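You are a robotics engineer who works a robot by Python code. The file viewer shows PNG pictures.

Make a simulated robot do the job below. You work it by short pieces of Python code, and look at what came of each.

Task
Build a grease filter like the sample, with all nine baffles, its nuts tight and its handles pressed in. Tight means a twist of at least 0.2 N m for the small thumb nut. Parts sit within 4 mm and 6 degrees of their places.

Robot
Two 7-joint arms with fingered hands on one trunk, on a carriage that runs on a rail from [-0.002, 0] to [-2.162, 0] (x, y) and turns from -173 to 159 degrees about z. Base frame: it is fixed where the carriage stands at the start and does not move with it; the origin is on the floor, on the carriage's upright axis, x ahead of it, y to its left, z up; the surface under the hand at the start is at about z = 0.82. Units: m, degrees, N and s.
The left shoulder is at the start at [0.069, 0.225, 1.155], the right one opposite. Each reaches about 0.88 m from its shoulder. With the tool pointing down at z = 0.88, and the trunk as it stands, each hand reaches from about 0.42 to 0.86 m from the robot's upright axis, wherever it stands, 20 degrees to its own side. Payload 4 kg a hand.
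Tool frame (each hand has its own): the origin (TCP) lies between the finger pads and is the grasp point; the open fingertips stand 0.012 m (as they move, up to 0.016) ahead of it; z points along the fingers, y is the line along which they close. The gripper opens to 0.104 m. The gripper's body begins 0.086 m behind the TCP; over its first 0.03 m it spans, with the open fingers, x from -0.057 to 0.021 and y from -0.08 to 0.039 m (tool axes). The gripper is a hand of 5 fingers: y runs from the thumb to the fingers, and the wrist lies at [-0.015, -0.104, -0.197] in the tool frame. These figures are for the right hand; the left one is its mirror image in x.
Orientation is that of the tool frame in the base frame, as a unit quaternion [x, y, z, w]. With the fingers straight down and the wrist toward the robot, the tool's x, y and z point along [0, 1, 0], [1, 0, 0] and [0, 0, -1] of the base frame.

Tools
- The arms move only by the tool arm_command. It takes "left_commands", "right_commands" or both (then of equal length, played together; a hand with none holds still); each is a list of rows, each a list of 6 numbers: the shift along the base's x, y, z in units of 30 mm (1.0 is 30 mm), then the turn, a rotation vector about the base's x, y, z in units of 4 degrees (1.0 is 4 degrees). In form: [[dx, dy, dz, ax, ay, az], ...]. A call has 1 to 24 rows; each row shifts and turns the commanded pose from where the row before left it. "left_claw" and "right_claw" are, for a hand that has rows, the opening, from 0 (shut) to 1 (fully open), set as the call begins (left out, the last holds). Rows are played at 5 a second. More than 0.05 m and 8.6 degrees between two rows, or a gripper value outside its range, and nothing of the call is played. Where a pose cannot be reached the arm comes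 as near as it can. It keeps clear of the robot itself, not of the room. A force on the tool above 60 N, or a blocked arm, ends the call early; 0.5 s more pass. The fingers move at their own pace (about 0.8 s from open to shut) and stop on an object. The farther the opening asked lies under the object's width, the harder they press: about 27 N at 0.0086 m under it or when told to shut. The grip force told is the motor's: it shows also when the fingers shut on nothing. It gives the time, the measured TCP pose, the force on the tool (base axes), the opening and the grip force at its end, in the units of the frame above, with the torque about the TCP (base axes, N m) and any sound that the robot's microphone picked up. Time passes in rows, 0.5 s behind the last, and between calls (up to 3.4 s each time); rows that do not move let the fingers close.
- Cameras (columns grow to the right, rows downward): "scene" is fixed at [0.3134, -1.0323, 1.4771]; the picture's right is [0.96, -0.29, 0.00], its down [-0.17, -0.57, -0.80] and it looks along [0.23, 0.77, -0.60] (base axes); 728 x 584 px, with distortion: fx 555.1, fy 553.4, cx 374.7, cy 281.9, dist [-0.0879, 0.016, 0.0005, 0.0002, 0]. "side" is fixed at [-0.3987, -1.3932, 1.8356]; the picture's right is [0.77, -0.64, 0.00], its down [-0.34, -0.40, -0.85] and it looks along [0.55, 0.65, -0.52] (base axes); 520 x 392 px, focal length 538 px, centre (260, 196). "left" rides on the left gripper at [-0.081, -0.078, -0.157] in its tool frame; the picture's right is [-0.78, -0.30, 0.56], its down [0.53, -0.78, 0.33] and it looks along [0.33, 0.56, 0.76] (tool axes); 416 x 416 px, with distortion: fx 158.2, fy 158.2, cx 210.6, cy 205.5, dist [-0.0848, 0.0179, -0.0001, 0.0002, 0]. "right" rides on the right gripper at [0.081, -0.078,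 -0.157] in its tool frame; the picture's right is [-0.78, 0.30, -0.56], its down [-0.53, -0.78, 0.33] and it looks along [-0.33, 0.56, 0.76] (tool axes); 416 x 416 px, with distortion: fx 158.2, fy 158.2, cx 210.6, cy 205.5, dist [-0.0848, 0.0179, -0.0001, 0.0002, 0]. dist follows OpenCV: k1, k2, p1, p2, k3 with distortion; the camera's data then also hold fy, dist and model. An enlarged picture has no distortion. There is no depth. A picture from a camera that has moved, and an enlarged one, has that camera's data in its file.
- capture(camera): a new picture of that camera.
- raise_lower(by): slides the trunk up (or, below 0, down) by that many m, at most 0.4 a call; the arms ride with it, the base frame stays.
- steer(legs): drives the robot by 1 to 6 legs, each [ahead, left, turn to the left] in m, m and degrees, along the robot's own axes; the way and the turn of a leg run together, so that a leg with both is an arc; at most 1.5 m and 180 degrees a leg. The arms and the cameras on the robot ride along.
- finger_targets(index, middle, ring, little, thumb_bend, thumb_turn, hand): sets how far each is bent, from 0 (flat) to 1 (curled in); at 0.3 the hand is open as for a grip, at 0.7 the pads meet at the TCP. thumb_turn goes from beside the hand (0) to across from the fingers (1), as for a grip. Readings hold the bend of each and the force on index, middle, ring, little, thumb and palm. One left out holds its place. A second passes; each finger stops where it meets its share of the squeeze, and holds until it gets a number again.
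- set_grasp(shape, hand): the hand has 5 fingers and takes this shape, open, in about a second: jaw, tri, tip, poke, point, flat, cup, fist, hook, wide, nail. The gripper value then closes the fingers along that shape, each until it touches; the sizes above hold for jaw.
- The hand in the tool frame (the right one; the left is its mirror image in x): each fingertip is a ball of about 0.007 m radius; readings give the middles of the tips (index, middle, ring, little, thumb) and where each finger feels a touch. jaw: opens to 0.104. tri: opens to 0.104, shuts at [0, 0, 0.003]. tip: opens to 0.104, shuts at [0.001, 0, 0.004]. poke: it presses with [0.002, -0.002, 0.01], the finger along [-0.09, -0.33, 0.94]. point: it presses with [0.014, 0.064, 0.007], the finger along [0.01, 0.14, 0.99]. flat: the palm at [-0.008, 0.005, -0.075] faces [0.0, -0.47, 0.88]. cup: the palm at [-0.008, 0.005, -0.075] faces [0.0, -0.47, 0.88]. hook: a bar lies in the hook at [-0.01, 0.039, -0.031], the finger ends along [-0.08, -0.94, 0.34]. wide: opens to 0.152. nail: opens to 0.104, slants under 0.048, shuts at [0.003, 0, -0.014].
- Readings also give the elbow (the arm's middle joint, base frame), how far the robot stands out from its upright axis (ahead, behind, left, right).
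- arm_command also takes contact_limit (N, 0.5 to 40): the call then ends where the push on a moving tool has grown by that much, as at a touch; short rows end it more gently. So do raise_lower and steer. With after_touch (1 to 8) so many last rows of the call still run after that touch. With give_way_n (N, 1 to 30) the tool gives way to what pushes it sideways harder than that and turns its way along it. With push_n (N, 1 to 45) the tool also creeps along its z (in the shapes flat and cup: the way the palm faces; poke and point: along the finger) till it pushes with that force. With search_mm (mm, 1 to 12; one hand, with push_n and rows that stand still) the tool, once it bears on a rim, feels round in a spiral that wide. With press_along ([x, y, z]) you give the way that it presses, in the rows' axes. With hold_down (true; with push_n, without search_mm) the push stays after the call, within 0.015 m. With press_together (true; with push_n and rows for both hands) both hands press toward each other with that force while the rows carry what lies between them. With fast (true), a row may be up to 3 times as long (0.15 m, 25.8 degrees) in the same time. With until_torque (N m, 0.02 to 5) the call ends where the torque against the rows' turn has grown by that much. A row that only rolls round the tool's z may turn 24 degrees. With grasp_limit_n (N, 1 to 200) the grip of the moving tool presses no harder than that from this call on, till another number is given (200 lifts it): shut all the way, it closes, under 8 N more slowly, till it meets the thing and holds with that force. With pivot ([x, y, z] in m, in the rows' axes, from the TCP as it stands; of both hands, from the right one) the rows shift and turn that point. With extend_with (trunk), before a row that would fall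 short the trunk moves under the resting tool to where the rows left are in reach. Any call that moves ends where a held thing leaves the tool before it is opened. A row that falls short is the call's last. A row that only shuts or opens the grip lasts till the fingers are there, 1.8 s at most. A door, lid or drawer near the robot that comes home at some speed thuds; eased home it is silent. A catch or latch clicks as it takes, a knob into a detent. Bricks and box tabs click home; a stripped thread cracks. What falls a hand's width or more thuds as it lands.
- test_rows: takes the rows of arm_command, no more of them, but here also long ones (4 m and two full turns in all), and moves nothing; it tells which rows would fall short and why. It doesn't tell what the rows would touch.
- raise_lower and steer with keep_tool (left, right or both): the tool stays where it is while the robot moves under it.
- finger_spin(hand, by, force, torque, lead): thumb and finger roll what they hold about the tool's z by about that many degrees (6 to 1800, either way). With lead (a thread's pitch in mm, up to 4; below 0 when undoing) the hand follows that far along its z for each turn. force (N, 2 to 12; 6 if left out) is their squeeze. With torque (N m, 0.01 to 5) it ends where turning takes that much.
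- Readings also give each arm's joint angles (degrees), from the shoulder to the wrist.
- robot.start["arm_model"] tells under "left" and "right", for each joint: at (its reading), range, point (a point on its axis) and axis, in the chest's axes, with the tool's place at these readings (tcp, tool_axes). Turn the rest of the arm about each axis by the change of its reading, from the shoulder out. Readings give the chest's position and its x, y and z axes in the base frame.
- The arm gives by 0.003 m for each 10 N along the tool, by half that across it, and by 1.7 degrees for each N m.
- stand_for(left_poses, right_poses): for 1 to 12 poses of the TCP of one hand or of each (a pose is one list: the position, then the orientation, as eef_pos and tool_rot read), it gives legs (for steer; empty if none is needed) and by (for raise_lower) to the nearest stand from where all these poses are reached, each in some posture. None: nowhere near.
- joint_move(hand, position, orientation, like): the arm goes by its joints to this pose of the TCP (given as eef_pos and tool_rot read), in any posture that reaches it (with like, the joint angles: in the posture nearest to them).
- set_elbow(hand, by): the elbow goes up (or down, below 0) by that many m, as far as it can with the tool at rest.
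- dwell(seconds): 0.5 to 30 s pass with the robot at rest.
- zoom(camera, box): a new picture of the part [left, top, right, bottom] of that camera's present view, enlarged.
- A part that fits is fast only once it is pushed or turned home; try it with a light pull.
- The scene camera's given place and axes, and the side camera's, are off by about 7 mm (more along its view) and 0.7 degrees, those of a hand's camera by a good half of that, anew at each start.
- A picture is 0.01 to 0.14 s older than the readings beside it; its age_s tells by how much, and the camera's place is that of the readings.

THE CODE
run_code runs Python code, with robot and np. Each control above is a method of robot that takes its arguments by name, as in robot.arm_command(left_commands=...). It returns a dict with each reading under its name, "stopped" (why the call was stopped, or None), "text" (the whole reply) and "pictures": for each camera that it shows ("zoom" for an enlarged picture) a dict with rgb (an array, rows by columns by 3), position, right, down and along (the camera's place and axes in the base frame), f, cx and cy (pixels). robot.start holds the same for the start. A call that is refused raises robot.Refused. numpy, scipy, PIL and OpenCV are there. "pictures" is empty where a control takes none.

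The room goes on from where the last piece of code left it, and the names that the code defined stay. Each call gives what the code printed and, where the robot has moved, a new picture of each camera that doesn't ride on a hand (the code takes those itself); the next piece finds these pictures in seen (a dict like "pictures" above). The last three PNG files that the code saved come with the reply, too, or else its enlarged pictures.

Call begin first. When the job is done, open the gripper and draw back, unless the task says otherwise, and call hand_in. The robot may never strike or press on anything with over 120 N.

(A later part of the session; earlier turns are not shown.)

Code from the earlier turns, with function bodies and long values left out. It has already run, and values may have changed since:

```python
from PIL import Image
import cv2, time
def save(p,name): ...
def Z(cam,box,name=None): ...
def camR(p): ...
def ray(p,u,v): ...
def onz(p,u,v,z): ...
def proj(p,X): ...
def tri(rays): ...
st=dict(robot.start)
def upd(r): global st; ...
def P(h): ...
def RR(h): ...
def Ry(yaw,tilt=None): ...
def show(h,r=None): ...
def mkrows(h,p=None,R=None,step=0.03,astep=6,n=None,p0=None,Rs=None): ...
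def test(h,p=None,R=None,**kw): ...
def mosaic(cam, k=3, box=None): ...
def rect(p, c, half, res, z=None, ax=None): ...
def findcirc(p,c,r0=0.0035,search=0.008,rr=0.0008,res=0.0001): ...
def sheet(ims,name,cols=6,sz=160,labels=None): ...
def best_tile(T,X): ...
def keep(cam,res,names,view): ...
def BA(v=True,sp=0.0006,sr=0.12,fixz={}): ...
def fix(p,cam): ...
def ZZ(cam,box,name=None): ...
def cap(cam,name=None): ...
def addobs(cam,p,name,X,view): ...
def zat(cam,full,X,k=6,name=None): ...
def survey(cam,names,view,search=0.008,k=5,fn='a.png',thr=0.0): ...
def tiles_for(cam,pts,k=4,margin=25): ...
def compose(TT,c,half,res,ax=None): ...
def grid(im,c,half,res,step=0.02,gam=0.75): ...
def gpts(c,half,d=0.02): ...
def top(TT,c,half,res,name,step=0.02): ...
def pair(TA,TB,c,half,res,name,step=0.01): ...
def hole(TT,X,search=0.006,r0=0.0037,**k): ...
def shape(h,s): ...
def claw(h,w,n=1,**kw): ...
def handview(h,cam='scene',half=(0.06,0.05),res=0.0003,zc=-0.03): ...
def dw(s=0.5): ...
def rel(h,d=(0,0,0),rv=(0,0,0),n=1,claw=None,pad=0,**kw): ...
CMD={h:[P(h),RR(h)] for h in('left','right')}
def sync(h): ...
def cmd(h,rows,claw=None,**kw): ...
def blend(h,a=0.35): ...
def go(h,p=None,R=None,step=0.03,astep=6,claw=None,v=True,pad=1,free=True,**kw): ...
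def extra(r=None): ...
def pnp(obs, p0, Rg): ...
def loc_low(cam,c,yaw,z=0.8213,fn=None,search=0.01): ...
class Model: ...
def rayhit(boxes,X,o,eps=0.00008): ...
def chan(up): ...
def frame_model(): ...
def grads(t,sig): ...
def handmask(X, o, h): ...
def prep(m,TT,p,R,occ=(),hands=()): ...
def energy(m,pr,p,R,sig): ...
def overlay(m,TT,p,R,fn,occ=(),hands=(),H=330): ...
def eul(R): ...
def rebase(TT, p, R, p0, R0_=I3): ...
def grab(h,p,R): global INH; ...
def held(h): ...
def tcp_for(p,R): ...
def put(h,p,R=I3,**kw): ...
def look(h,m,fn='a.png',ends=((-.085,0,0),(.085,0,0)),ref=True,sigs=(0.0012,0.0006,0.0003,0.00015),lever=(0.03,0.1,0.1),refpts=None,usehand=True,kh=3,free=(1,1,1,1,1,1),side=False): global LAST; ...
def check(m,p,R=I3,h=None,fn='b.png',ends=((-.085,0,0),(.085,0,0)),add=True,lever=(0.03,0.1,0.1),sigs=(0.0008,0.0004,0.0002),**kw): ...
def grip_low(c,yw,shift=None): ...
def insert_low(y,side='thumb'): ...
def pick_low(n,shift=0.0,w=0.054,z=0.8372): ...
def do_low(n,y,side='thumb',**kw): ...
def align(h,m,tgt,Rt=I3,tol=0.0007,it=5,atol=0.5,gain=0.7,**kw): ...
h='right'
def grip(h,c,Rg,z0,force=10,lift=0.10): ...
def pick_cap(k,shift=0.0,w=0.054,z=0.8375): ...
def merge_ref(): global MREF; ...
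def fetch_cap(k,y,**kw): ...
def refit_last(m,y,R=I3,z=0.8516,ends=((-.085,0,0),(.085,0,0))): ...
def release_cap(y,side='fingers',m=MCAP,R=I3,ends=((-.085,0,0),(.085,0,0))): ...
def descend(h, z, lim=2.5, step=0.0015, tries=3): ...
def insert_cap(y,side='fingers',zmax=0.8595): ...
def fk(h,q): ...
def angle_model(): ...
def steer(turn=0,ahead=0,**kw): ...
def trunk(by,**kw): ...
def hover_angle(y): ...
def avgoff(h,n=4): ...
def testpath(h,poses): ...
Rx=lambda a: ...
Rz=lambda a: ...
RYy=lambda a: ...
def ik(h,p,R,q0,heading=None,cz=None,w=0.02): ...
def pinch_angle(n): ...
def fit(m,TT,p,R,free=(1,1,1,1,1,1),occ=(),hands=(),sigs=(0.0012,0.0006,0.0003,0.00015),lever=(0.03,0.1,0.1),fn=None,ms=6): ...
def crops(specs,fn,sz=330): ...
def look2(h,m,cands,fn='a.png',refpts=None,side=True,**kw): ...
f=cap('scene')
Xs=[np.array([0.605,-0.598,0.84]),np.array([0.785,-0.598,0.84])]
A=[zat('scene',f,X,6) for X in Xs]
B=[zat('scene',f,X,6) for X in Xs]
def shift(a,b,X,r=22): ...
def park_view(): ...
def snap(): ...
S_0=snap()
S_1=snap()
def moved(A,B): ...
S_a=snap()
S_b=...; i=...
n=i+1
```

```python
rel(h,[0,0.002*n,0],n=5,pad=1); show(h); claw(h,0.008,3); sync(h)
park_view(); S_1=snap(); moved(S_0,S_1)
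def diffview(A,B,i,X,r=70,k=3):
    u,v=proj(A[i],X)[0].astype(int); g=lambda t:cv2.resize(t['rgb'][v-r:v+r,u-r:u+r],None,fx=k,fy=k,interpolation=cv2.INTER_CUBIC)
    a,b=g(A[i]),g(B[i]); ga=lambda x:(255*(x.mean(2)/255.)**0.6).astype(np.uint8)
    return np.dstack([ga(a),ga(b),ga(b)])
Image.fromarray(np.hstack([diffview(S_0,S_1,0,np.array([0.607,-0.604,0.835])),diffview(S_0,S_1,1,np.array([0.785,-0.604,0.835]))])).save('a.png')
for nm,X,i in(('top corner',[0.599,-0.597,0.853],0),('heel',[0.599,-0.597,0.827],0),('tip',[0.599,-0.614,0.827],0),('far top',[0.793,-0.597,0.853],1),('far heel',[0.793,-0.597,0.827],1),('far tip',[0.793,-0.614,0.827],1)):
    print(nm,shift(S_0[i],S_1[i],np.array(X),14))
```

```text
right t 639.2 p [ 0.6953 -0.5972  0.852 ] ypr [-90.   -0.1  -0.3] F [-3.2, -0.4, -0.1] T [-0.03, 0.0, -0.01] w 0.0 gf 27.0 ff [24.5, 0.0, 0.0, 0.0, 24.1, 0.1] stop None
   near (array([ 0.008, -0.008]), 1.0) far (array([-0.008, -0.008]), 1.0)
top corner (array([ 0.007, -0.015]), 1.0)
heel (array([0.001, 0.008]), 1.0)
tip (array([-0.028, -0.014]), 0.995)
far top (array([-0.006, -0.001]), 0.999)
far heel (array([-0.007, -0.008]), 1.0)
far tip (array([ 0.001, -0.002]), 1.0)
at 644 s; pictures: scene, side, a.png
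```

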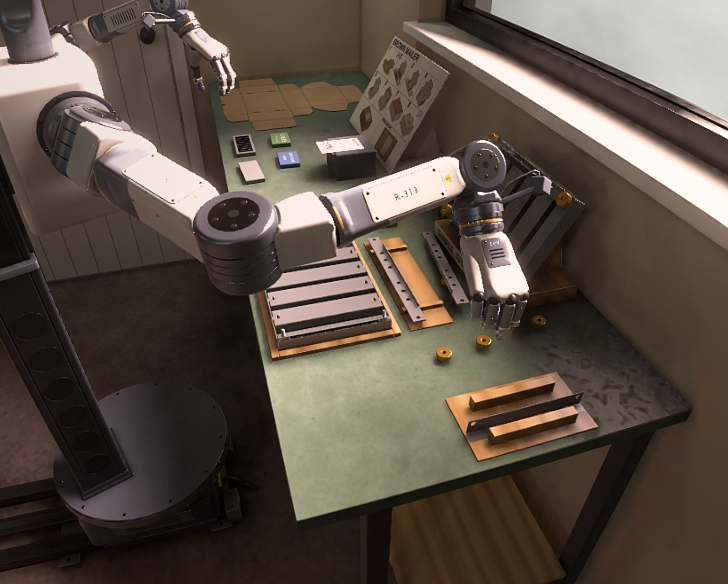

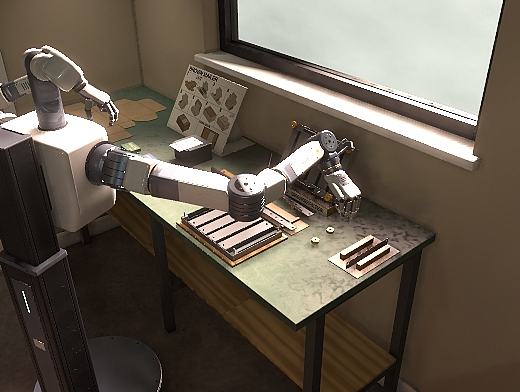

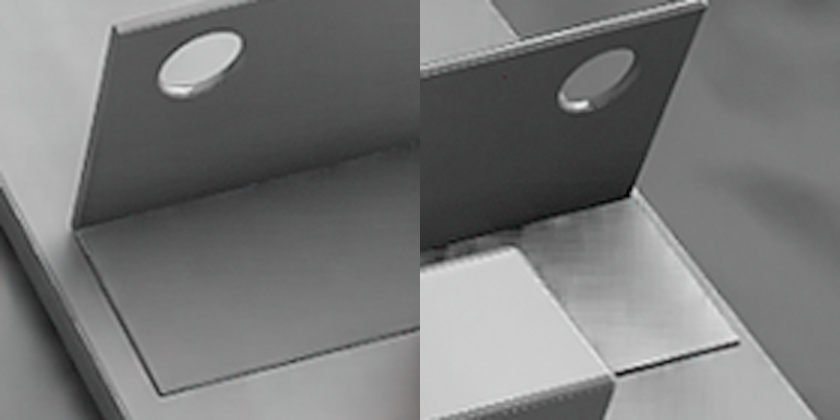

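```python
Image.fromarray(np.hstack([diffview(S_0,S_b,0,np.array([0.607,-0.604,0.835])),diffview(S_0,S_b,1,np.array([0.785,-0.604,0.835]))])).save('a.png')
for nm,X,i in(('top corner',[0.599,-0.597,0.853],0),('heel',[0.599,-0.597,0.827],0),('tip',[0.599,-0.614,0.827],0),('far top',[0.793,-0.597,0.853],1),('far heel',[0.793,-0.597,0.827],1),('far tip',[0.793,-0.614,0.827],1),('block',[0.625,-0.6125,0.847],0),('base corner',[0.589,-0.645,0.826],0)):
    print(nm,shift(S_0[i],S_b[i],np.array(X),12))
```

```text
top corner (array([0.184, 0.289]), 0.993)
heel (array([0.04 , 0.364]), 0.988)
tip (array([ 0.06 , -0.218]), 0.609)
far top (array([0.133, 0.272]), 0.989)
far heel (array([-0.001,  0.024]), 0.997)
far tip (array([0.036, 0.093]), 0.982)
block (array([-0.189,  0.135]), 0.983)
base corner (array([-0.14 , -0.574]), 0.886)
at 644 s; pictures: a.png
```

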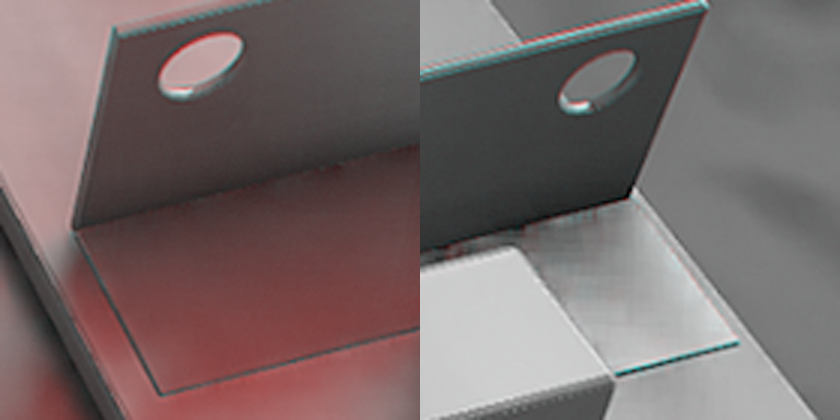

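```python
go(h,[0.612,-0.5965,0.88],Ry(-90),claw=0.012/0.104,grasp_limit_n=200,v=False)
r=go(h,[0.612,-0.5965,0.841],step=0.003,contact_limit=3,free=False)
claw(h,0.0,4); show(h); print(st['right_fingertips'])
def movedfar(B):
    try: print('   far hole',shift(S_0[1],B,np.array([0.784,-0.597,0.846]),30))
    except Exception as e: print('   big move')
for i in range(10):
    rel(h,[-0.002,0,0],pad=2); F=st['right_wrist_force']; print(i,P(h),F,st['right_finger forces'],st['right_fingertips'][0],st['right_fingertips'][4])
    B=zat('scene',f,Xs[1],6); movedfar(B)
    if F[0]>25 or max(st['right_finger forces'])<5: break
n=i+1; save(B,'a.png')
```

```text
right t 648.4 p [ 0.6127 -0.5964  0.8397] ypr [-90.3   0.1   0.1] F [-0.2, 0.5, -0.4] T [0.02, -0.01, -0.02] w 0.0099 gf 0.1 ff [0.0, 0.0, 0.0, 0.0, 0.0, 0.0] stop None
right t 649.9 p [ 0.6118 -0.5954  0.8402] ypr [-90.3   0.1   0.1] F [-1.4, 1.9, 1.1] T [-0.04, -0.01, -0.06] w 0.0 gf 26.7 ff [23.1, 0.0, 0.1, 0.1, 25.1, 0.0] stop None
[[0.0011, 0.0047, 0.0039], [-0.0087, -0.0041, -0.054], [-0.0255, -0.0077, -0.0621], [-0.0369, -0.0074, -0.0673], [-0.0003, -0.0038, 0.0027]]
0 [ 0.6113 -0.5955  0.8402] [1.6, 1.3, 1.6] [23.3, 0.0, 0.1, 0.0, 25.0, 0.0] [0.0011, 0.0047, 0.0039] [-0.0003, -0.0038, 0.0027]
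   far hole (array([0.012, 0.179]), 0.998)
1 [ 0.6097 -0.597   0.841 ] [5.6, 2.6, -0.4] [23.5, 0.1, 0.1, 0.0, 25.3, 0.1] [0.0011, 0.0047, 0.0039] [0.001, -0.0037, 0.0033]
   far hole (array([0.05 , 0.263]), 0.995)
2 [ 0.6092 -0.5971  0.841 ] [9.5, 2.1, 0.6] [23.9, 0.0, 0.0, 0.1, 25.5, 0.0] [0.0011, 0.0047, 0.0039] [0.001, -0.0037, 0.0033]
   far hole (array([0.055, 0.261]), 0.996)
3 [ 0.6093 -0.5949  0.8399] [11.8, 0.8, 0.2] [24.4, 0.0, 0.0, 0.0, 24.9, 0.0] [0.0011, 0.0047, 0.0039] [0.0024, -0.0039, 0.0024]
   far hole (array([0.048, 0.263]), 0.995)
!! off by [ 0.0067  0.0005 -0.0013]
4 [ 0.6087 -0.596   0.8397] [14.8, 0.9, -0.9] [24.6, 0.0, 0.0, 0.0, 25.0, 0.0] [0.0011, 0.0047, 0.0039] [0.0024, -0.0039, 0.0024]
   far hole (array([0.052, 0.262]), 0.996)
!! off by [ 0.0068  0.0013 -0.0011]
5 [ 0.6068 -0.5952  0.8399] [17.2, -0.5, 0.1] [25.3, 0.0, 0.0, 0.0, 24.7, 0.0] [0.0011, 0.0047, 0.0039] [0.0041, -0.0042, 0.003]
   far hole (array([0.048, 0.263]), 0.995)
!! off by [0.0077 0.0011 0.0001]
6 [ 0.6057 -0.5954  0.8411] [18.6, -1.6, -0.1] [26.1, 0.0, 0.0, 0.1, 24.8, 0.1] [0.0011, 0.0047, 0.0039] [0.0044, -0.0045, 0.0024]
   far hole (array([0.053, 0.262]), 0.996)
!! off by [ 0.0082  0.0019 -0.001 ]
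7 [ 0.6042 -0.5946  0.84  ] [19.8, -1.5, 0.4] [26.7, 0.0, 0.1, 0.1, 24.6, 0.0] [0.0011, 0.0047, 0.0039] [0.0055, -0.0044, 0.0024]
   far hole (array([0.055, 0.259]), 0.996)
!! off by [ 0.0097  0.0003 -0.0014]
8 [ 0.6037 -0.5962  0.8396] [20.3, -1.4, -0.8] [26.3, 0.1, 0.1, 0.0, 24.8, 0.0] [0.0011, 0.0047, 0.0039] [0.0064, -0.0039, 0.0032]
   far hole (array([0.051, 0.261]), 0.996)
!! off by [0.0105 0.0012 0.0003]
9 [ 0.6025 -0.5953  0.8413] [21.4, -0.7, -0.6] [26.2, 0.0, 0.1, 0.0, 24.9, 0.0] [0.0011, 0.0047, 0.0039] [0.0064, -0.0039, 0.0032]
   far hole (array([0.048, 0.264]), 0.995)
at 657 s; pictures: scene, side, a.png
```

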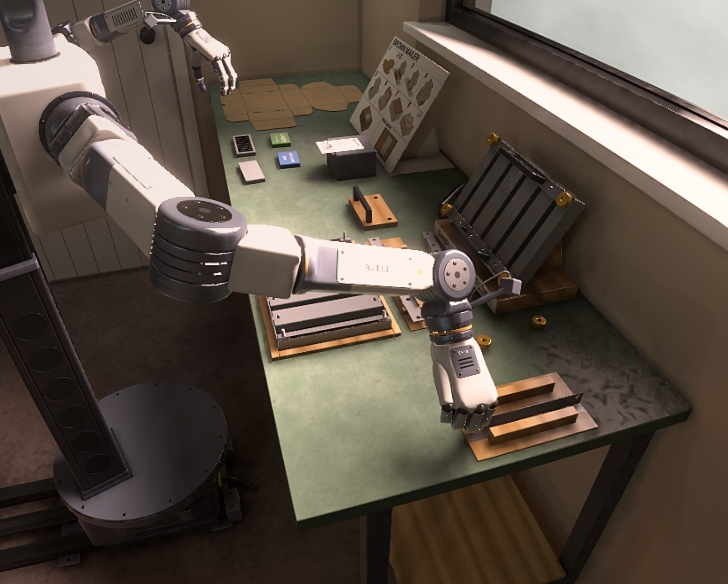

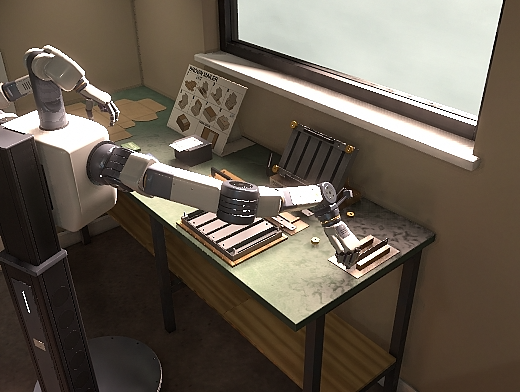

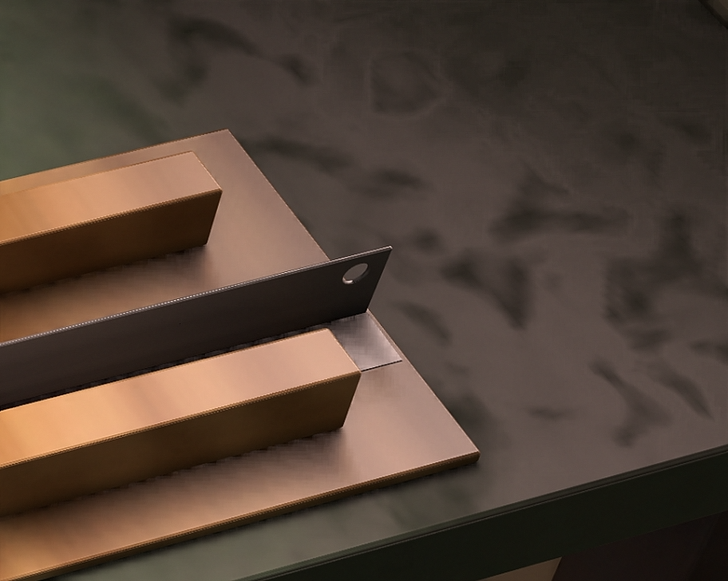

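```python
rel(h,[0.014,0,0],n=5,pad=1); claw(h,0.012,3); sync(h); show(h)
go(h,[0.611,-0.5965,0.838],step=0.002,contact_limit=3,free=False)
movedfar(zat('scene',f,Xs[1],6))
for i in range(14):
    rel(h,[0,0.0015,0],pad=2); F=st['right_wrist_force']; print(i,P(h),F,st['right_finger forces'],st['right_fingertips'][0],st['right_fingertips'][4])
    B=zat('scene',f,Xs[1],6); movedfar(B)
    if F[1]<-16 or st['right_finger forces'][4]>1.5 or (i>6 and F[1]>-1.5): break
n=i+1; save(B,'a.png')
```

```text
right t 660.4 p [ 0.6064 -0.5953  0.8384] ypr [-90.1  -0.1   0.1] F [-0.1, -0.1, 0.1] T [0.0, -0.01, -0.05] w 0.0151 gf 0.0 ff [0.0, 0.0, 0.0, 0.0, 0.0, 0.1] stop None
right t 661.3 p [ 0.6108 -0.5976  0.8399] ypr [-90.1  -0.1   0.2] F [-0.3, -0.6, 0.5] T [-0.03, 0.02, 0.01] w 0.0151 gf 0.2 ff [0.0, 0.0, 0.0, 0.0, 0.0, 0.0] stop None
   far hole (array([-0.001, -0.008]), 1.0)
0 [ 0.6113 -0.5958  0.8401] [0.3, -0.3, -0.5] [0.0, 0.0, 0.0, 0.0, 0.0, 0.0] [0.0007, 0.0126, 0.0042] [0.0001, -0.0139, 0.0031]
   far hole (array([-0.006, -0.008]), 1.0)
1 [ 0.6097 -0.5937  0.8422] [-0.7, -0.1, 0.9] [0.0, 0.0, 0.0, 0.0, 0.0, 0.0] [0.0007, 0.0126, 0.0042] [0.0001, -0.0139, 0.0031]
   far hole (array([-0.003,  0.   ]), 1.0)
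2 [ 0.6111 -0.5928  0.8405] [0.4, 0.0, -0.3] [0.0, 0.0, 0.1, 0.0, 0.1, 0.0] [0.0007, 0.0126, 0.0042] [0.0001, -0.0139, 0.0031]
   far hole (array([-0.002, -0.007]), 1.0)
3 [ 0.6114 -0.5905  0.8412] [0.1, 0.3, -0.7] [0.1, 0.0, 0.1, 0.1, 0.0, 0.0] [0.0007, 0.0126, 0.0042] [0.0001, -0.0139, 0.0031]
   far hole (array([-0.006, -0.001]), 1.0)
4 [ 0.6106 -0.5896  0.8385] [-0.3, 0.1, -0.1] [0.4, 0.1, 0.0, 0.0, 0.0, 0.0] [0.0007, 0.0126, 0.0042] [0.0001, -0.0139, 0.0031]
   far hole (array([-0.103, -0.019]), 0.993)
5 [ 0.6105 -0.5881  0.8395] [0.2, -1.2, 0.0] [1.1, 0.0, 0.0, 0.0, 0.0, 0.1] [0.0007, 0.0136, 0.0045] [0.0001, -0.0139, 0.0031]
   far hole (array([-0.029,  0.1  ]), 0.994)
6 [ 0.6112 -0.5887  0.8408] [-0.3, -2.9, -0.3] [2.4, 0.1, 0.1, 0.0, 0.0, 0.1] [-0.0002, 0.0137, 0.0053] [0.0001, -0.0139, 0.0031]
   far hole (array([0.045, 0.234]), 0.997)
7 [ 0.6106 -0.5889  0.8397] [-0.4, -4.1, -0.7] [4.1, 0.1, 0.0, 0.0, 0.0, 0.0] [0.0001, 0.0148, 0.0048] [0.0001, -0.0139, 0.0031]
   far hole (array([0.048, 0.265]), 0.995)
8 [ 0.6106 -0.5885  0.8401] [-0.2, -6.8, 1.5] [6.5, 0.0, 0.1, 0.1, 0.1, 0.1] [0.0001, 0.0154, 0.0053] [0.0001, -0.0139, 0.0031]
   far hole (array([0.053, 0.268]), 0.996)
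9 [ 0.6107 -0.5865  0.8404] [0.3, -8.5, 1.4] [8.6, 0.0, 0.0, 0.1, 0.0, 0.0] [0.0, 0.0155, 0.0036] [0.0001, -0.0139, 0.0031]
   far hole (array([0.05, 0.26]), 0.996)
!! off by [-0.0003 -0.0066  0.0022]
10 [ 0.6107 -0.5866  0.8402] [1.0, -10.3, -0.9] [10.3, 0.0, 0.0, 0.1, 0.0, 0.0] [0.0001, 0.0138, 0.004] [0.0001, -0.0139, 0.0031]
   far hole (array([0.052, 0.259]), 0.996)
!! off by [-0.0004 -0.0077  0.0023]
11 [ 0.6106 -0.5862  0.8403] [0.3, -12.6, -0.6] [11.8, 0.1, 0.0, 0.0, 0.1, 0.0] [0.0002, 0.0149, 0.0034] [0.0001, -0.0139, 0.0031]
   far hole (array([0.05 , 0.268]), 0.996)
!! off by [-0.0008 -0.0098  0.0023]
12 [ 0.6102 -0.5868  0.8403] [2.0, -15.8, -1.4] [15.2, 0.1, 0.1, 0.0, 0.1, 0.1] [0.001, 0.0148, 0.0054] [0.0001, -0.0139, 0.0031]
   far hole (array([0.051, 0.268]), 0.996)
!! off by [-0.0015 -0.0109  0.0017]
13 [ 0.6095 -0.5864  0.8397] [2.3, -17.1, -0.6] [17.4, 0.0, 0.0, 0.1, 0.1, 0.0] [-0.0001, 0.0156, 0.0039] [0.0001, -0.0139, 0.0031]
   far hole (array([0.056, 0.266]), 0.996)
at 673 s; pictures: scene, side, a.png
```

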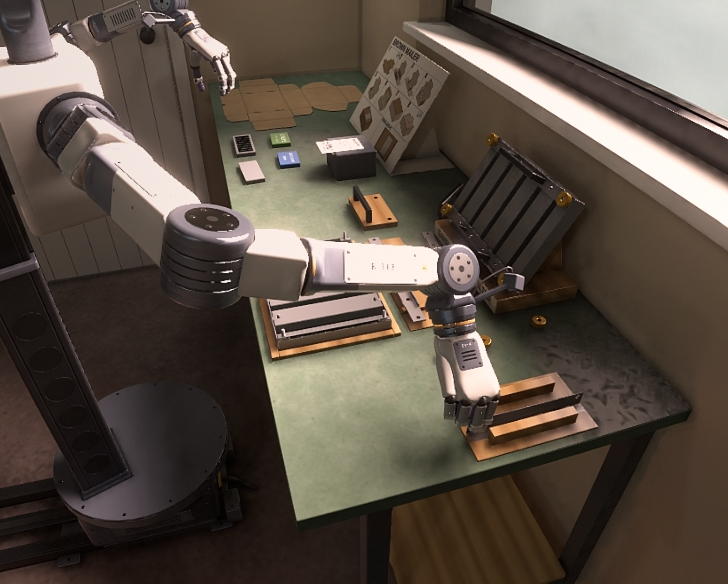

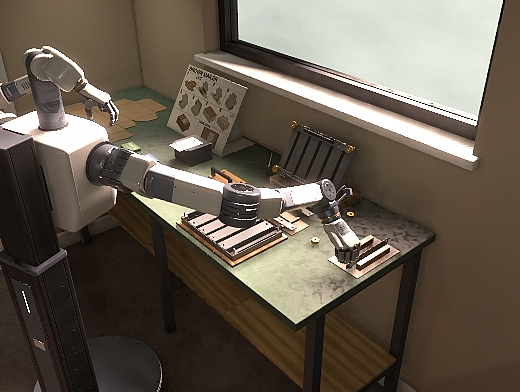

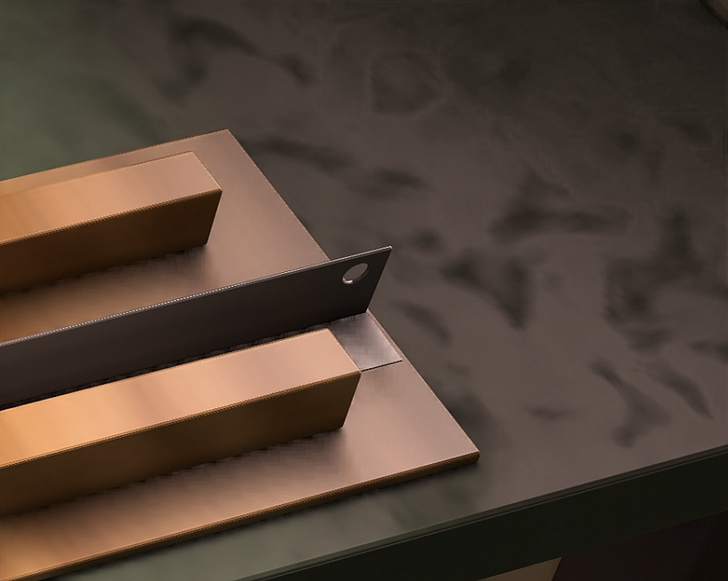

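```python
rel(h,[0,-0.0015*n,0],n=5,pad=1); sync(h); show(h)
go(h,[0.611,-0.5965,0.875],step=0.01,v=False)
go(h,[0.695,-0.5955,0.872],Ry(-90),claw=0.007/0.104,v=False); o=avgoff(h,2)
r=go(h,np.array([0.695,-0.5952,0.8525])-o,step=0.002,contact_limit=3,free=False)
dw(4); show(h); movedfar(zat('scene',f,Xs[1],6))
r=cmd(h,[[0,0.014/0.03,-0.001/0.03,0,0,0]]); show(h); extra()
B=zat('scene',f,Xs[1],6); movedfar(B); save(B,'a.png'); save(zat('scene',f,Xs[0],6),'b.png')
```

```text
right t 675.1 p [ 0.6094 -0.5976  0.8387] ypr [-90.   -0.2   0.2] F [0.1, -1.9, -1.3] T [0.0, -0.01, 0.01] w 0.0121 gf 0.1 ff [2.3, 0.0, 0.0, 0.0, 0.0, 0.0] stop None
[[ 0.002  -0.0002  0.0001]
 [ 0.0002  0.0006  0.0015]]
right t 682.9 p [ 0.6957 -0.5958  0.853 ] ypr [-90.   -0.3   0.1] F [-0.3, 0.7, 0.5] T [0.0, 0.01, -0.02] w 0.0065 gf 0.0 ff [1.1, 0.1, 0.1, 0.1, 0.0, 0.0] stop None
right t 686.9 p [ 0.6952 -0.5939  0.8518] ypr [-90.   -0.3   0.1] F [-0.1, 2.5, 0.5] T [0.03, 0.03, -0.02] w 0.0068 gf 0.0 ff [1.9, 0.1, 0.0, 0.1, 0.0, 0.0] stop None
   far hole (array([ 0.001, -0.004]), 1.0)
right t 687.6 p [ 0.6943 -0.5847  0.8532] ypr [-90.1  -0.2  -0.1] F [0.4, -3.5, 2.2] T [-0.07, -0.04, -0.01] w 0.0039 gf 0.2 ff [3.9, 0.0, 0.0, 0.0, 0.1, 0.0] stop None
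[]
   far hole (array([-0.104, -0.038]), 0.992)
at 688 s; pictures: scene, side, a.png, b.png
```

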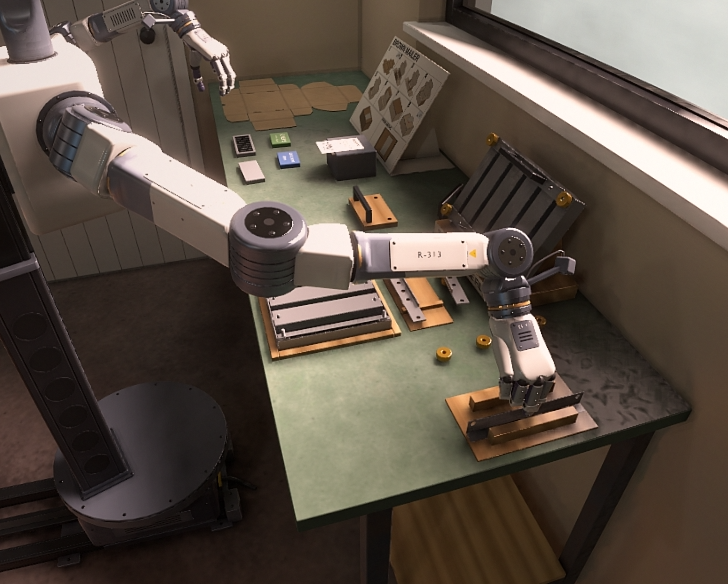

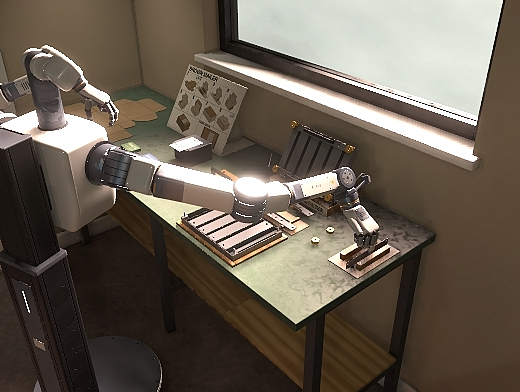

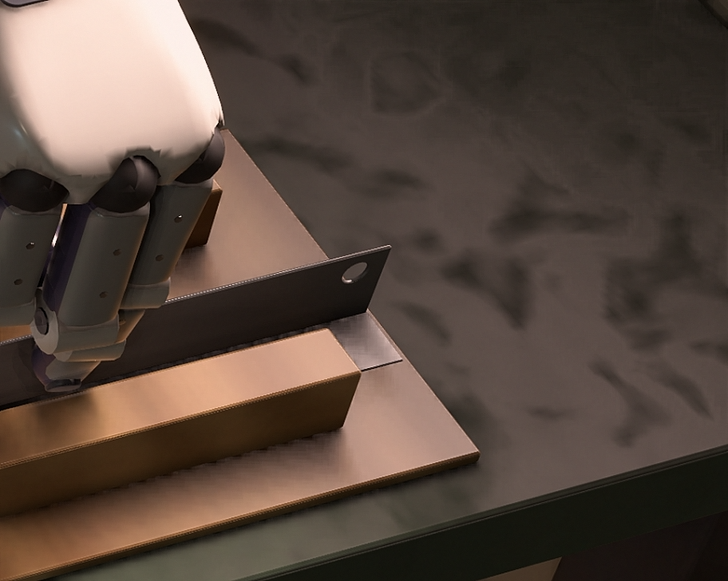

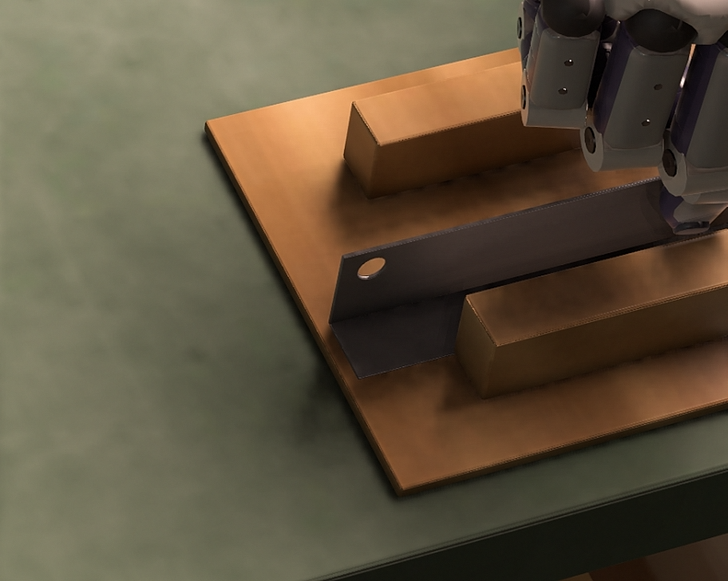

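```python
rel(h,[0,-0.012,0.002],n=3,pad=1); sync(h)
go(h,[0.695,-0.5965,0.875],step=0.01,v=False)
go(h,[0.610,-0.597,0.872],Ry(-90),claw=0.009/0.104,v=False); o=avgoff(h,2)
r=go(h,np.array([0.610,-0.5975,0.8395])-o,step=0.002,contact_limit=3,free=False)
dw(4); show(h); movedfar(zat('scene',f,Xs[1],6))
r=cmd(h,[[0,0.028/0.03,0,0,0,0],[0]*6,[0]*6,[0,-0.018/0.03,0,0,0,0]]); show(h); extra()
B=zat('scene',f,Xs[1],6); movedfar(B); save(B,'a.png'); save(zat('scene',f,Xs[0],6),'b.png')
```

```text
[[ 0.0008  0.0012  0.0003]
 [-0.0002  0.0008  0.0009]]
right t 697.3 p [ 0.6105 -0.5981  0.841 ] ypr [-90.    0.2  -0. ] F [-0.1, 0.5, 0.4] T [-0.01, 0.04, -0.02] w 0.0078 gf 0.2 ff [0.1, 0.1, 0.0, 0.0, 0.1, 0.0] stop None
right t 701.3 p [ 0.6104 -0.5981  0.8412] ypr [-90.    0.2  -0. ] F [-0.4, -0.4, 0.2] T [-0.04, 0.02, 0.01] w 0.0078 gf 0.0 ff [0.0, 0.0, 0.1, 0.0, 0.0, 0.0] stop None
   far hole (array([-0.007, -0.005]), 1.0)
right t 702.6 p [ 0.6101 -0.5915  0.8398] ypr [-90.    0.2  -0.3] F [1.7, -6.6, -2.7] T [-0.03, 0.0, 0.01] w 0.0089 gf 0.1 ff [7.2, 0.1, 0.0, 0.0, 0.0, 0.0] stop None
[]
   far hole (array([-0.077,  0.056]), 0.996)
at 703 s; pictures: scene, side, a.png, b.png
```

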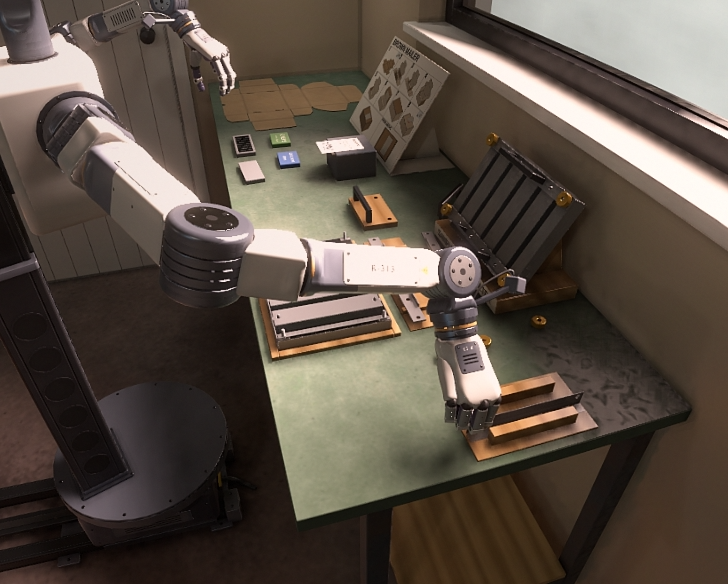

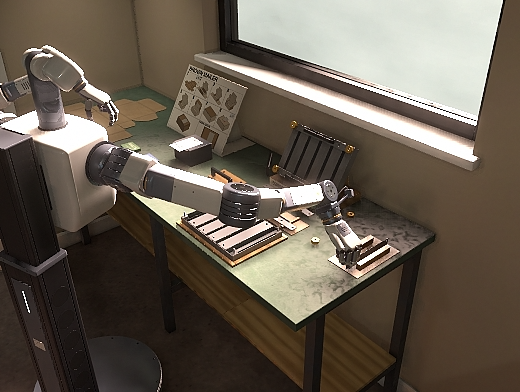

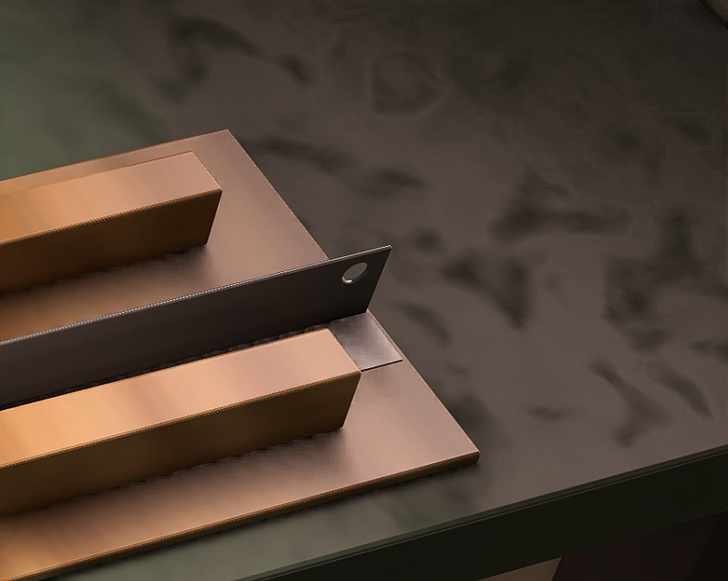

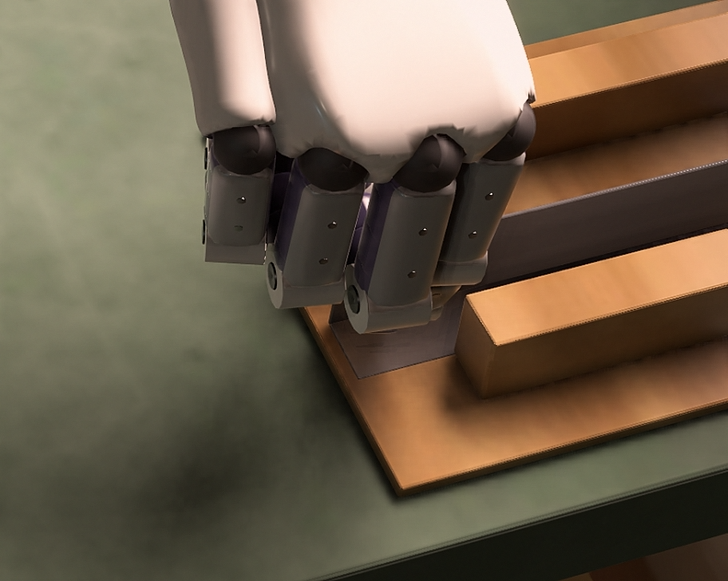

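```python
rel(h,[0,-0.009,0],n=3,pad=1); sync(h)
go(h,[0.610,-0.597,0.88],step=0.01,v=False)
go(h,[0.66,-0.50,0.95],Ry(-10),claw=0.04/0.104); dw()
c=[0.73,-0.42,0.831]; half=(0.115,0.03)
TA=tiles_for(h,[np.array([x,y,.83]) for x,y in((.63,-.435),(.707,-.428),(.826,-.41))],k=5,margin=60)
go(h,[0.52,-0.62,0.95],Ry(-10)); dw()
TA2=tiles_for(h,[np.array([x,y,.83]) for x,y in((.63,-.435),(.707,-.428),(.826,-.41))],k=6,margin=60)
go(h,[0.4,-0.55,1.05],Ry(-30))
TB=tiles_for('scene',[np.array([x,y,.83]) for x,y in((.63,-.435),(.707,-.428),(.826,-.41))],k=6,margin=90)
Image.fromarray(np.vstack([top(T_,c,half,0.00022,None,0.01) for T_ in(TA,TA2,TB)])).save('a.png')
movedfar(zat('scene',f,Xs[1],6))
```

```text
right t 708.2 p [ 0.6596 -0.4983  0.951 ] ypr [-10.    0.1  -0.2] F [0.5, 0.0, 0.7] T [-0.01, 0.0, -0.02] w 0.0373 gf 0.0 ff [0.0, 0.0, 0.1, 0.1, 0.1, 0.1] stop None
right t 710.8 p [ 0.522  -0.618   0.9475] ypr [-10.   0.  -0.] F [-0.4, 0.0, -0.7] T [0.0, -0.03, -0.01] w 0.0373 gf 0.0 ff [0.0, 0.0, 0.0, 0.1, 0.0, 0.1] stop None
right t 713.2 p [ 0.3994 -0.5492  1.0514] ypr [-30.   0.  -0.] F [-0.6, 0.2, 0.8] T [-0.03, 0.0, 0.04] w 0.0373 gf 0.1 ff [0.0, 0.1, 0.0, 0.0, 0.0, 0.1] stop None
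   far hole (array([-0.007, -0.   ]), 0.999)
at 713 s; pictures: scene, side, a.png
```

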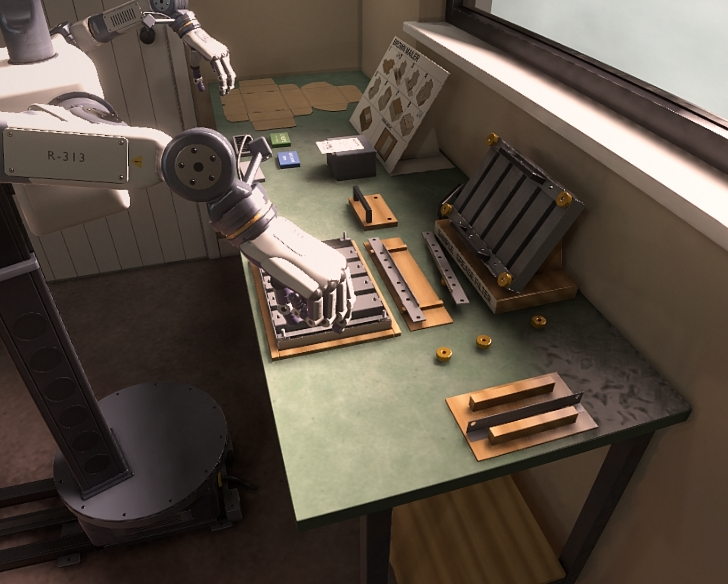

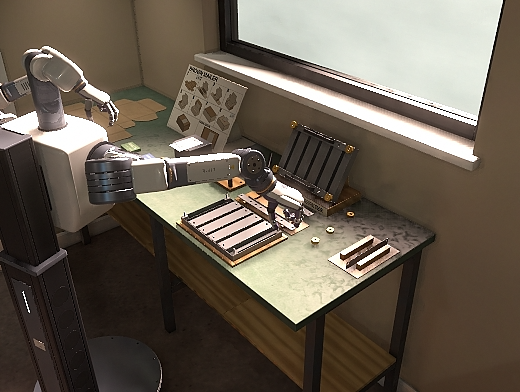

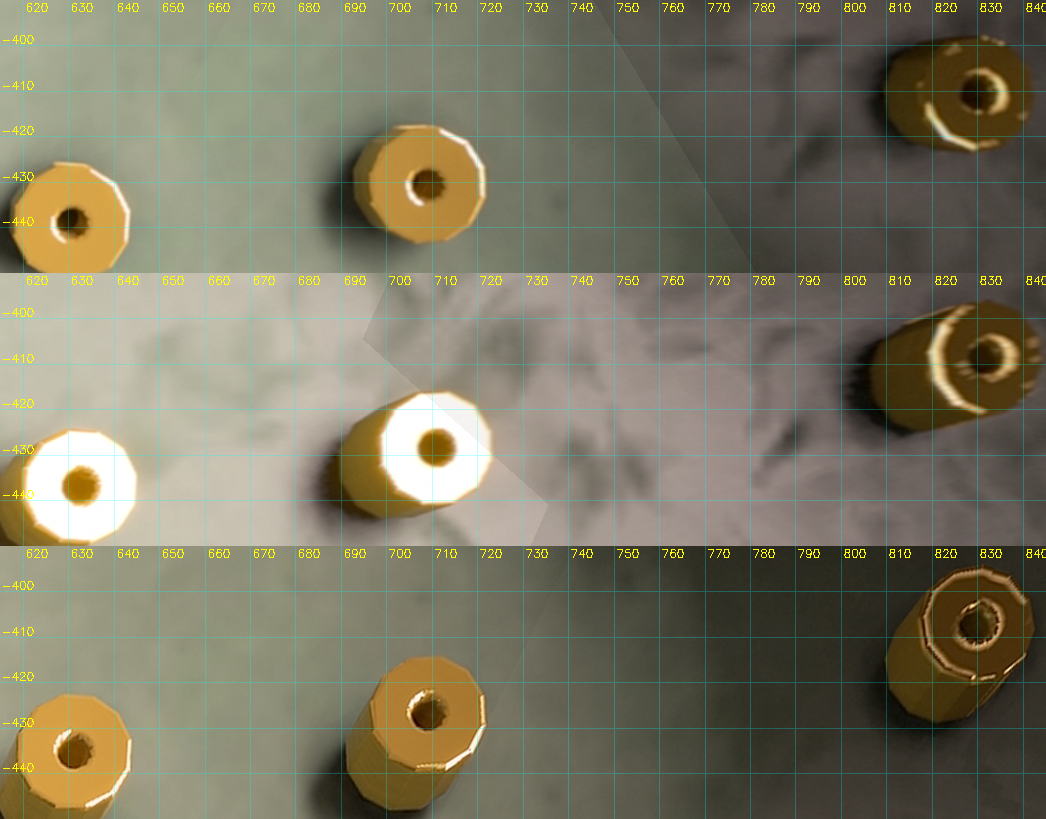

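```python
NUT={1:np.array([0.6297,-0.4385,0.8345]),2:np.array([0.7073,-0.430,0.8345]),3:np.array([0.8272,-0.4104,0.8345])}
def pick_nut(c,yaw=0,z=0.8335,force=10):
    go(h,[c[0],c[1],0.90],Ry(yaw),claw=0.038/0.104,v=False)
    go(h,[c[0],c[1],0.856],step=0.015,v=False); o=avgoff(h,2)
    r=go(h,np.array([c[0],c[1],z])-o,step=0.003,contact_limit=3,free=False)
    claw(h,0.0,4,grasp_limit_n=force); show(h); print(st[h+'_fingertips'])
    zt=CMD[h][0][2]+o[2]; CMD[h][0]=CMD[h][0]+o
    go(h,CMD[h][0]+[0,0,0.03],step=0.008,v=False); go(h,CMD[h][0]+[0,0,0.04]); return zt
zt=pick_nut(NUT[1]); print(zt)
dz=zt-0.820
go(h,[0.68,-0.614,0.849+dz+0.02],Ry(0)); dw()
go(h,[0.68,-0.6135,0.8487+dz],step=0.003,contact_limit=2,free=False)
crops([('scene',P(h),0.035),('right',P(h),0.035),('side',P(h),0.035)],'a.png'); movedfar(zat('scene',f,Xs[1],6))
```

```text
[[-0.001  -0.0001  0.0008]
 [-0.0009 -0.0012 -0.0004]]
right t 721.5 p [ 0.6312 -0.4381  0.8336] ypr [0.  0.  0.2] F [0.4, -0.2, -0.1] T [-0.03, 0.0, 0.01] w 0.0366 gf 0.0 ff [0.0, 0.0, 0.0, 0.0, 0.1, 0.1] stop None
right t 723.6 p [ 0.6311 -0.4382  0.8338] ypr [0.  0.  0.2] F [0.4, 0.9, -0.2] T [0.01, 0.0, -0.03] w 0.0192 gf 9.6 ff [9.4, 0.1, 0.0, 0.0, 9.3, 0.0] stop None
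[[-0.0005, 0.0151, 0.0043], [-0.0079, -0.0033, -0.0575], [-0.0251, -0.005, -0.0639], [-0.037, -0.0061, -0.0706], [0.0003, -0.0198, 0.0029]]
right t 725.9 p [ 0.6293 -0.4376  0.9035] ypr [0.  0.  0.2] F [-0.2, -0.1, -0.7] T [0.02, -0.02, 0.01] w 0.0192 gf 9.8 ff [9.2, 0.0, 0.1, 0.0, 9.2, 0.1] stop None
0.8335000000000004
right t 727.9 p [ 0.6795 -0.6141  0.8839] ypr [0.  0.  0.2] F [-0.3, -1.3, 0.2] T [0.05, 0.0, 0.01] w 0.0192 gf 10.1 ff [9.3, 0.0, 0.0, 0.0, 9.1, 0.0] stop None
right t 730.1 p [ 0.6805 -0.6137  0.8617] ypr [0.  0.  0.2] F [0.3, 0.3, -0.5] T [0.03, 0.01, 0.01] w 0.0192 gf 10.3 ff [9.0, 0.0, 0.0, 0.1, 9.0, 0.0] stop None
   far hole (array([ 0.172, -0.113]), 0.956)
at 730 s; pictures: scene, side, a.png
```

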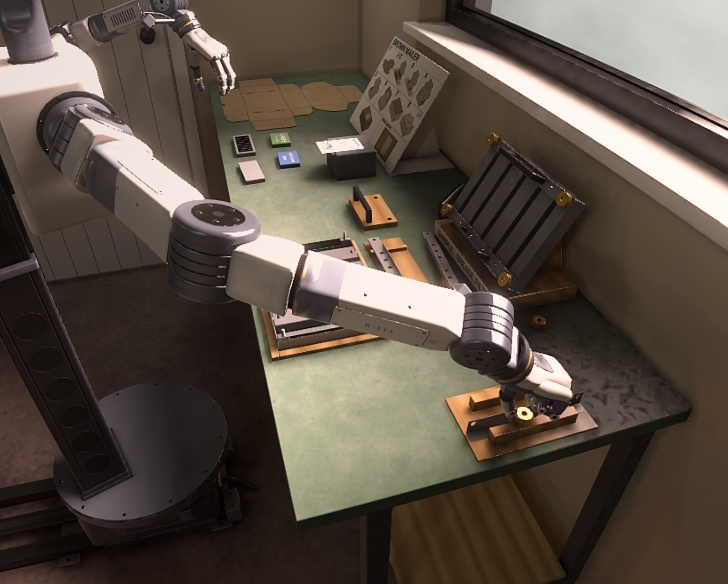

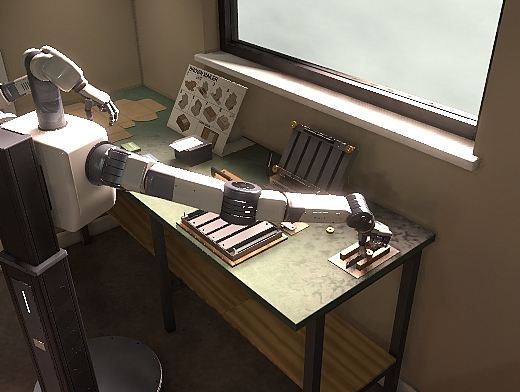

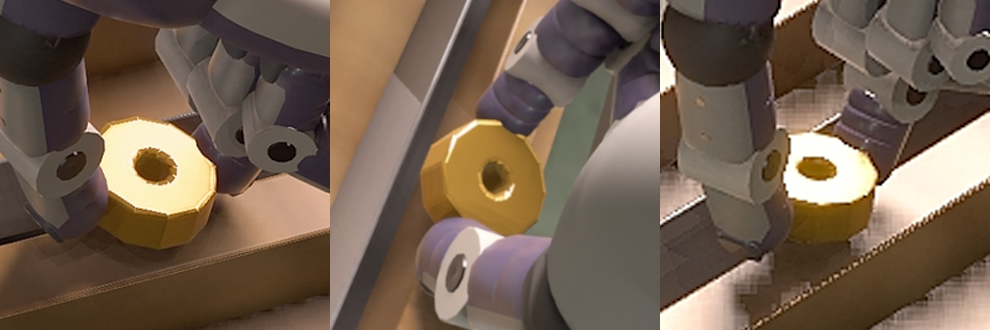

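```python
def movednear(B,A=None):
    try: s=shift((A or S_0[0]),B,np.array([0.608,-0.597,0.846]),24); print('   near hole',s); return s[0]
    except Exception as e: print('   big move'); return np.array([9,9])
Bref=zat('scene',f,Xs[0],6); movednear(Bref)
for i in range(12):
    rel(h,[0,0.001,0],pad=2); F=st['right_wrist_force']; print(i,P(h),F,st['right_finger forces'])
    B=zat('scene',f,Xs[0],6); s=movednear(B,Bref)
    if F[1]<-6 or np.abs(s).max()>1.5: break
n=i+1; save(B,'b.png')
crops([('scene',P(h),0.035),('right',P(h),0.035),('side',P(h),0.035)],'a.png')
```

```text
near hole (array([-0.009,  0.02 ]), 0.999)
0 [ 0.681  -0.6119  0.862 ] [0.0, 0.0, -0.8] [8.8, 0.0, 0.0, 0.0, 8.8, 0.0]
   near hole (array([ 0.003, -0.004]), 1.0)
1 [ 0.6803 -0.6115  0.8624] [0.6, 0.2, -0.5] [9.2, 0.0, 0.0, 0.1, 9.3, 0.0]
   near hole (array([ 0.005, -0.008]), 1.0)
2 [ 0.681  -0.6097  0.8612] [-0.6, 0.2, -0.4] [9.4, 0.0, 0.0, 0.1, 9.3, 0.0]
   near hole (array([ 0.007, -0.   ]), 1.0)
3 [ 0.6807 -0.609   0.8622] [0.2, 0.7, -0.4] [9.3, 0.0, 0.0, 0.1, 9.3, 0.0]
   near hole (array([ 0.002, -0.002]), 1.0)
4 [ 0.68   -0.6068  0.8605] [-0.4, 0.3, -0.9] [9.3, 0.0, 0.1, 0.0, 9.3, 0.1]
   near hole (array([ 0.   , -0.008]), 1.0)
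5 [ 0.6808 -0.6066  0.8627] [-0.1, -0.2, -0.7] [9.2, 0.0, 0.0, 0.0, 9.2, 0.0]
   near hole (array([ 0.001, -0.006]), 1.0)
6 [ 0.6822 -0.6055  0.8617] [-0.5, -0.1, -0.1] [9.4, 0.0, 0.1, 0.0, 9.4, 0.0]
   near hole (array([ 0.002, -0.006]), 1.0)
7 [ 0.6795 -0.6052  0.8621] [0.0, 0.3, 0.0] [9.3, 0.1, 0.0, 0.0, 9.3, 0.0]
   near hole (array([-0.01, -0.02]), 0.999)
8 [ 0.6806 -0.6035  0.8633] [-0.7, -0.7, -0.4] [9.3, 0.0, 0.0, 0.0, 9.1, 0.0]
   near hole (array([-0.058, -0.024]), 0.997)
9 [ 0.6802 -0.6026  0.8618] [-0.2, -1.5, -0.3] [9.4, 0.0, 0.0, 0.0, 9.4, 0.1]
   near hole (array([-0.02 ,  0.073]), 0.999)
10 [ 0.6795 -0.6022  0.864 ] [-0.5, -1.9, 0.7] [9.4, 0.0, 0.0, 0.0, 8.9, 0.0]
   near hole (array([0.021, 0.155]), 0.999)
11 [ 0.6813 -0.6     0.8625] [-0.6, -2.9, 2.0] [9.0, 0.0, 0.0, 0.0, 9.3, 0.0]
   near hole (array([0.057, 0.232]), 0.999)
at 739 s; pictures: scene, side, b.png, a.png
```

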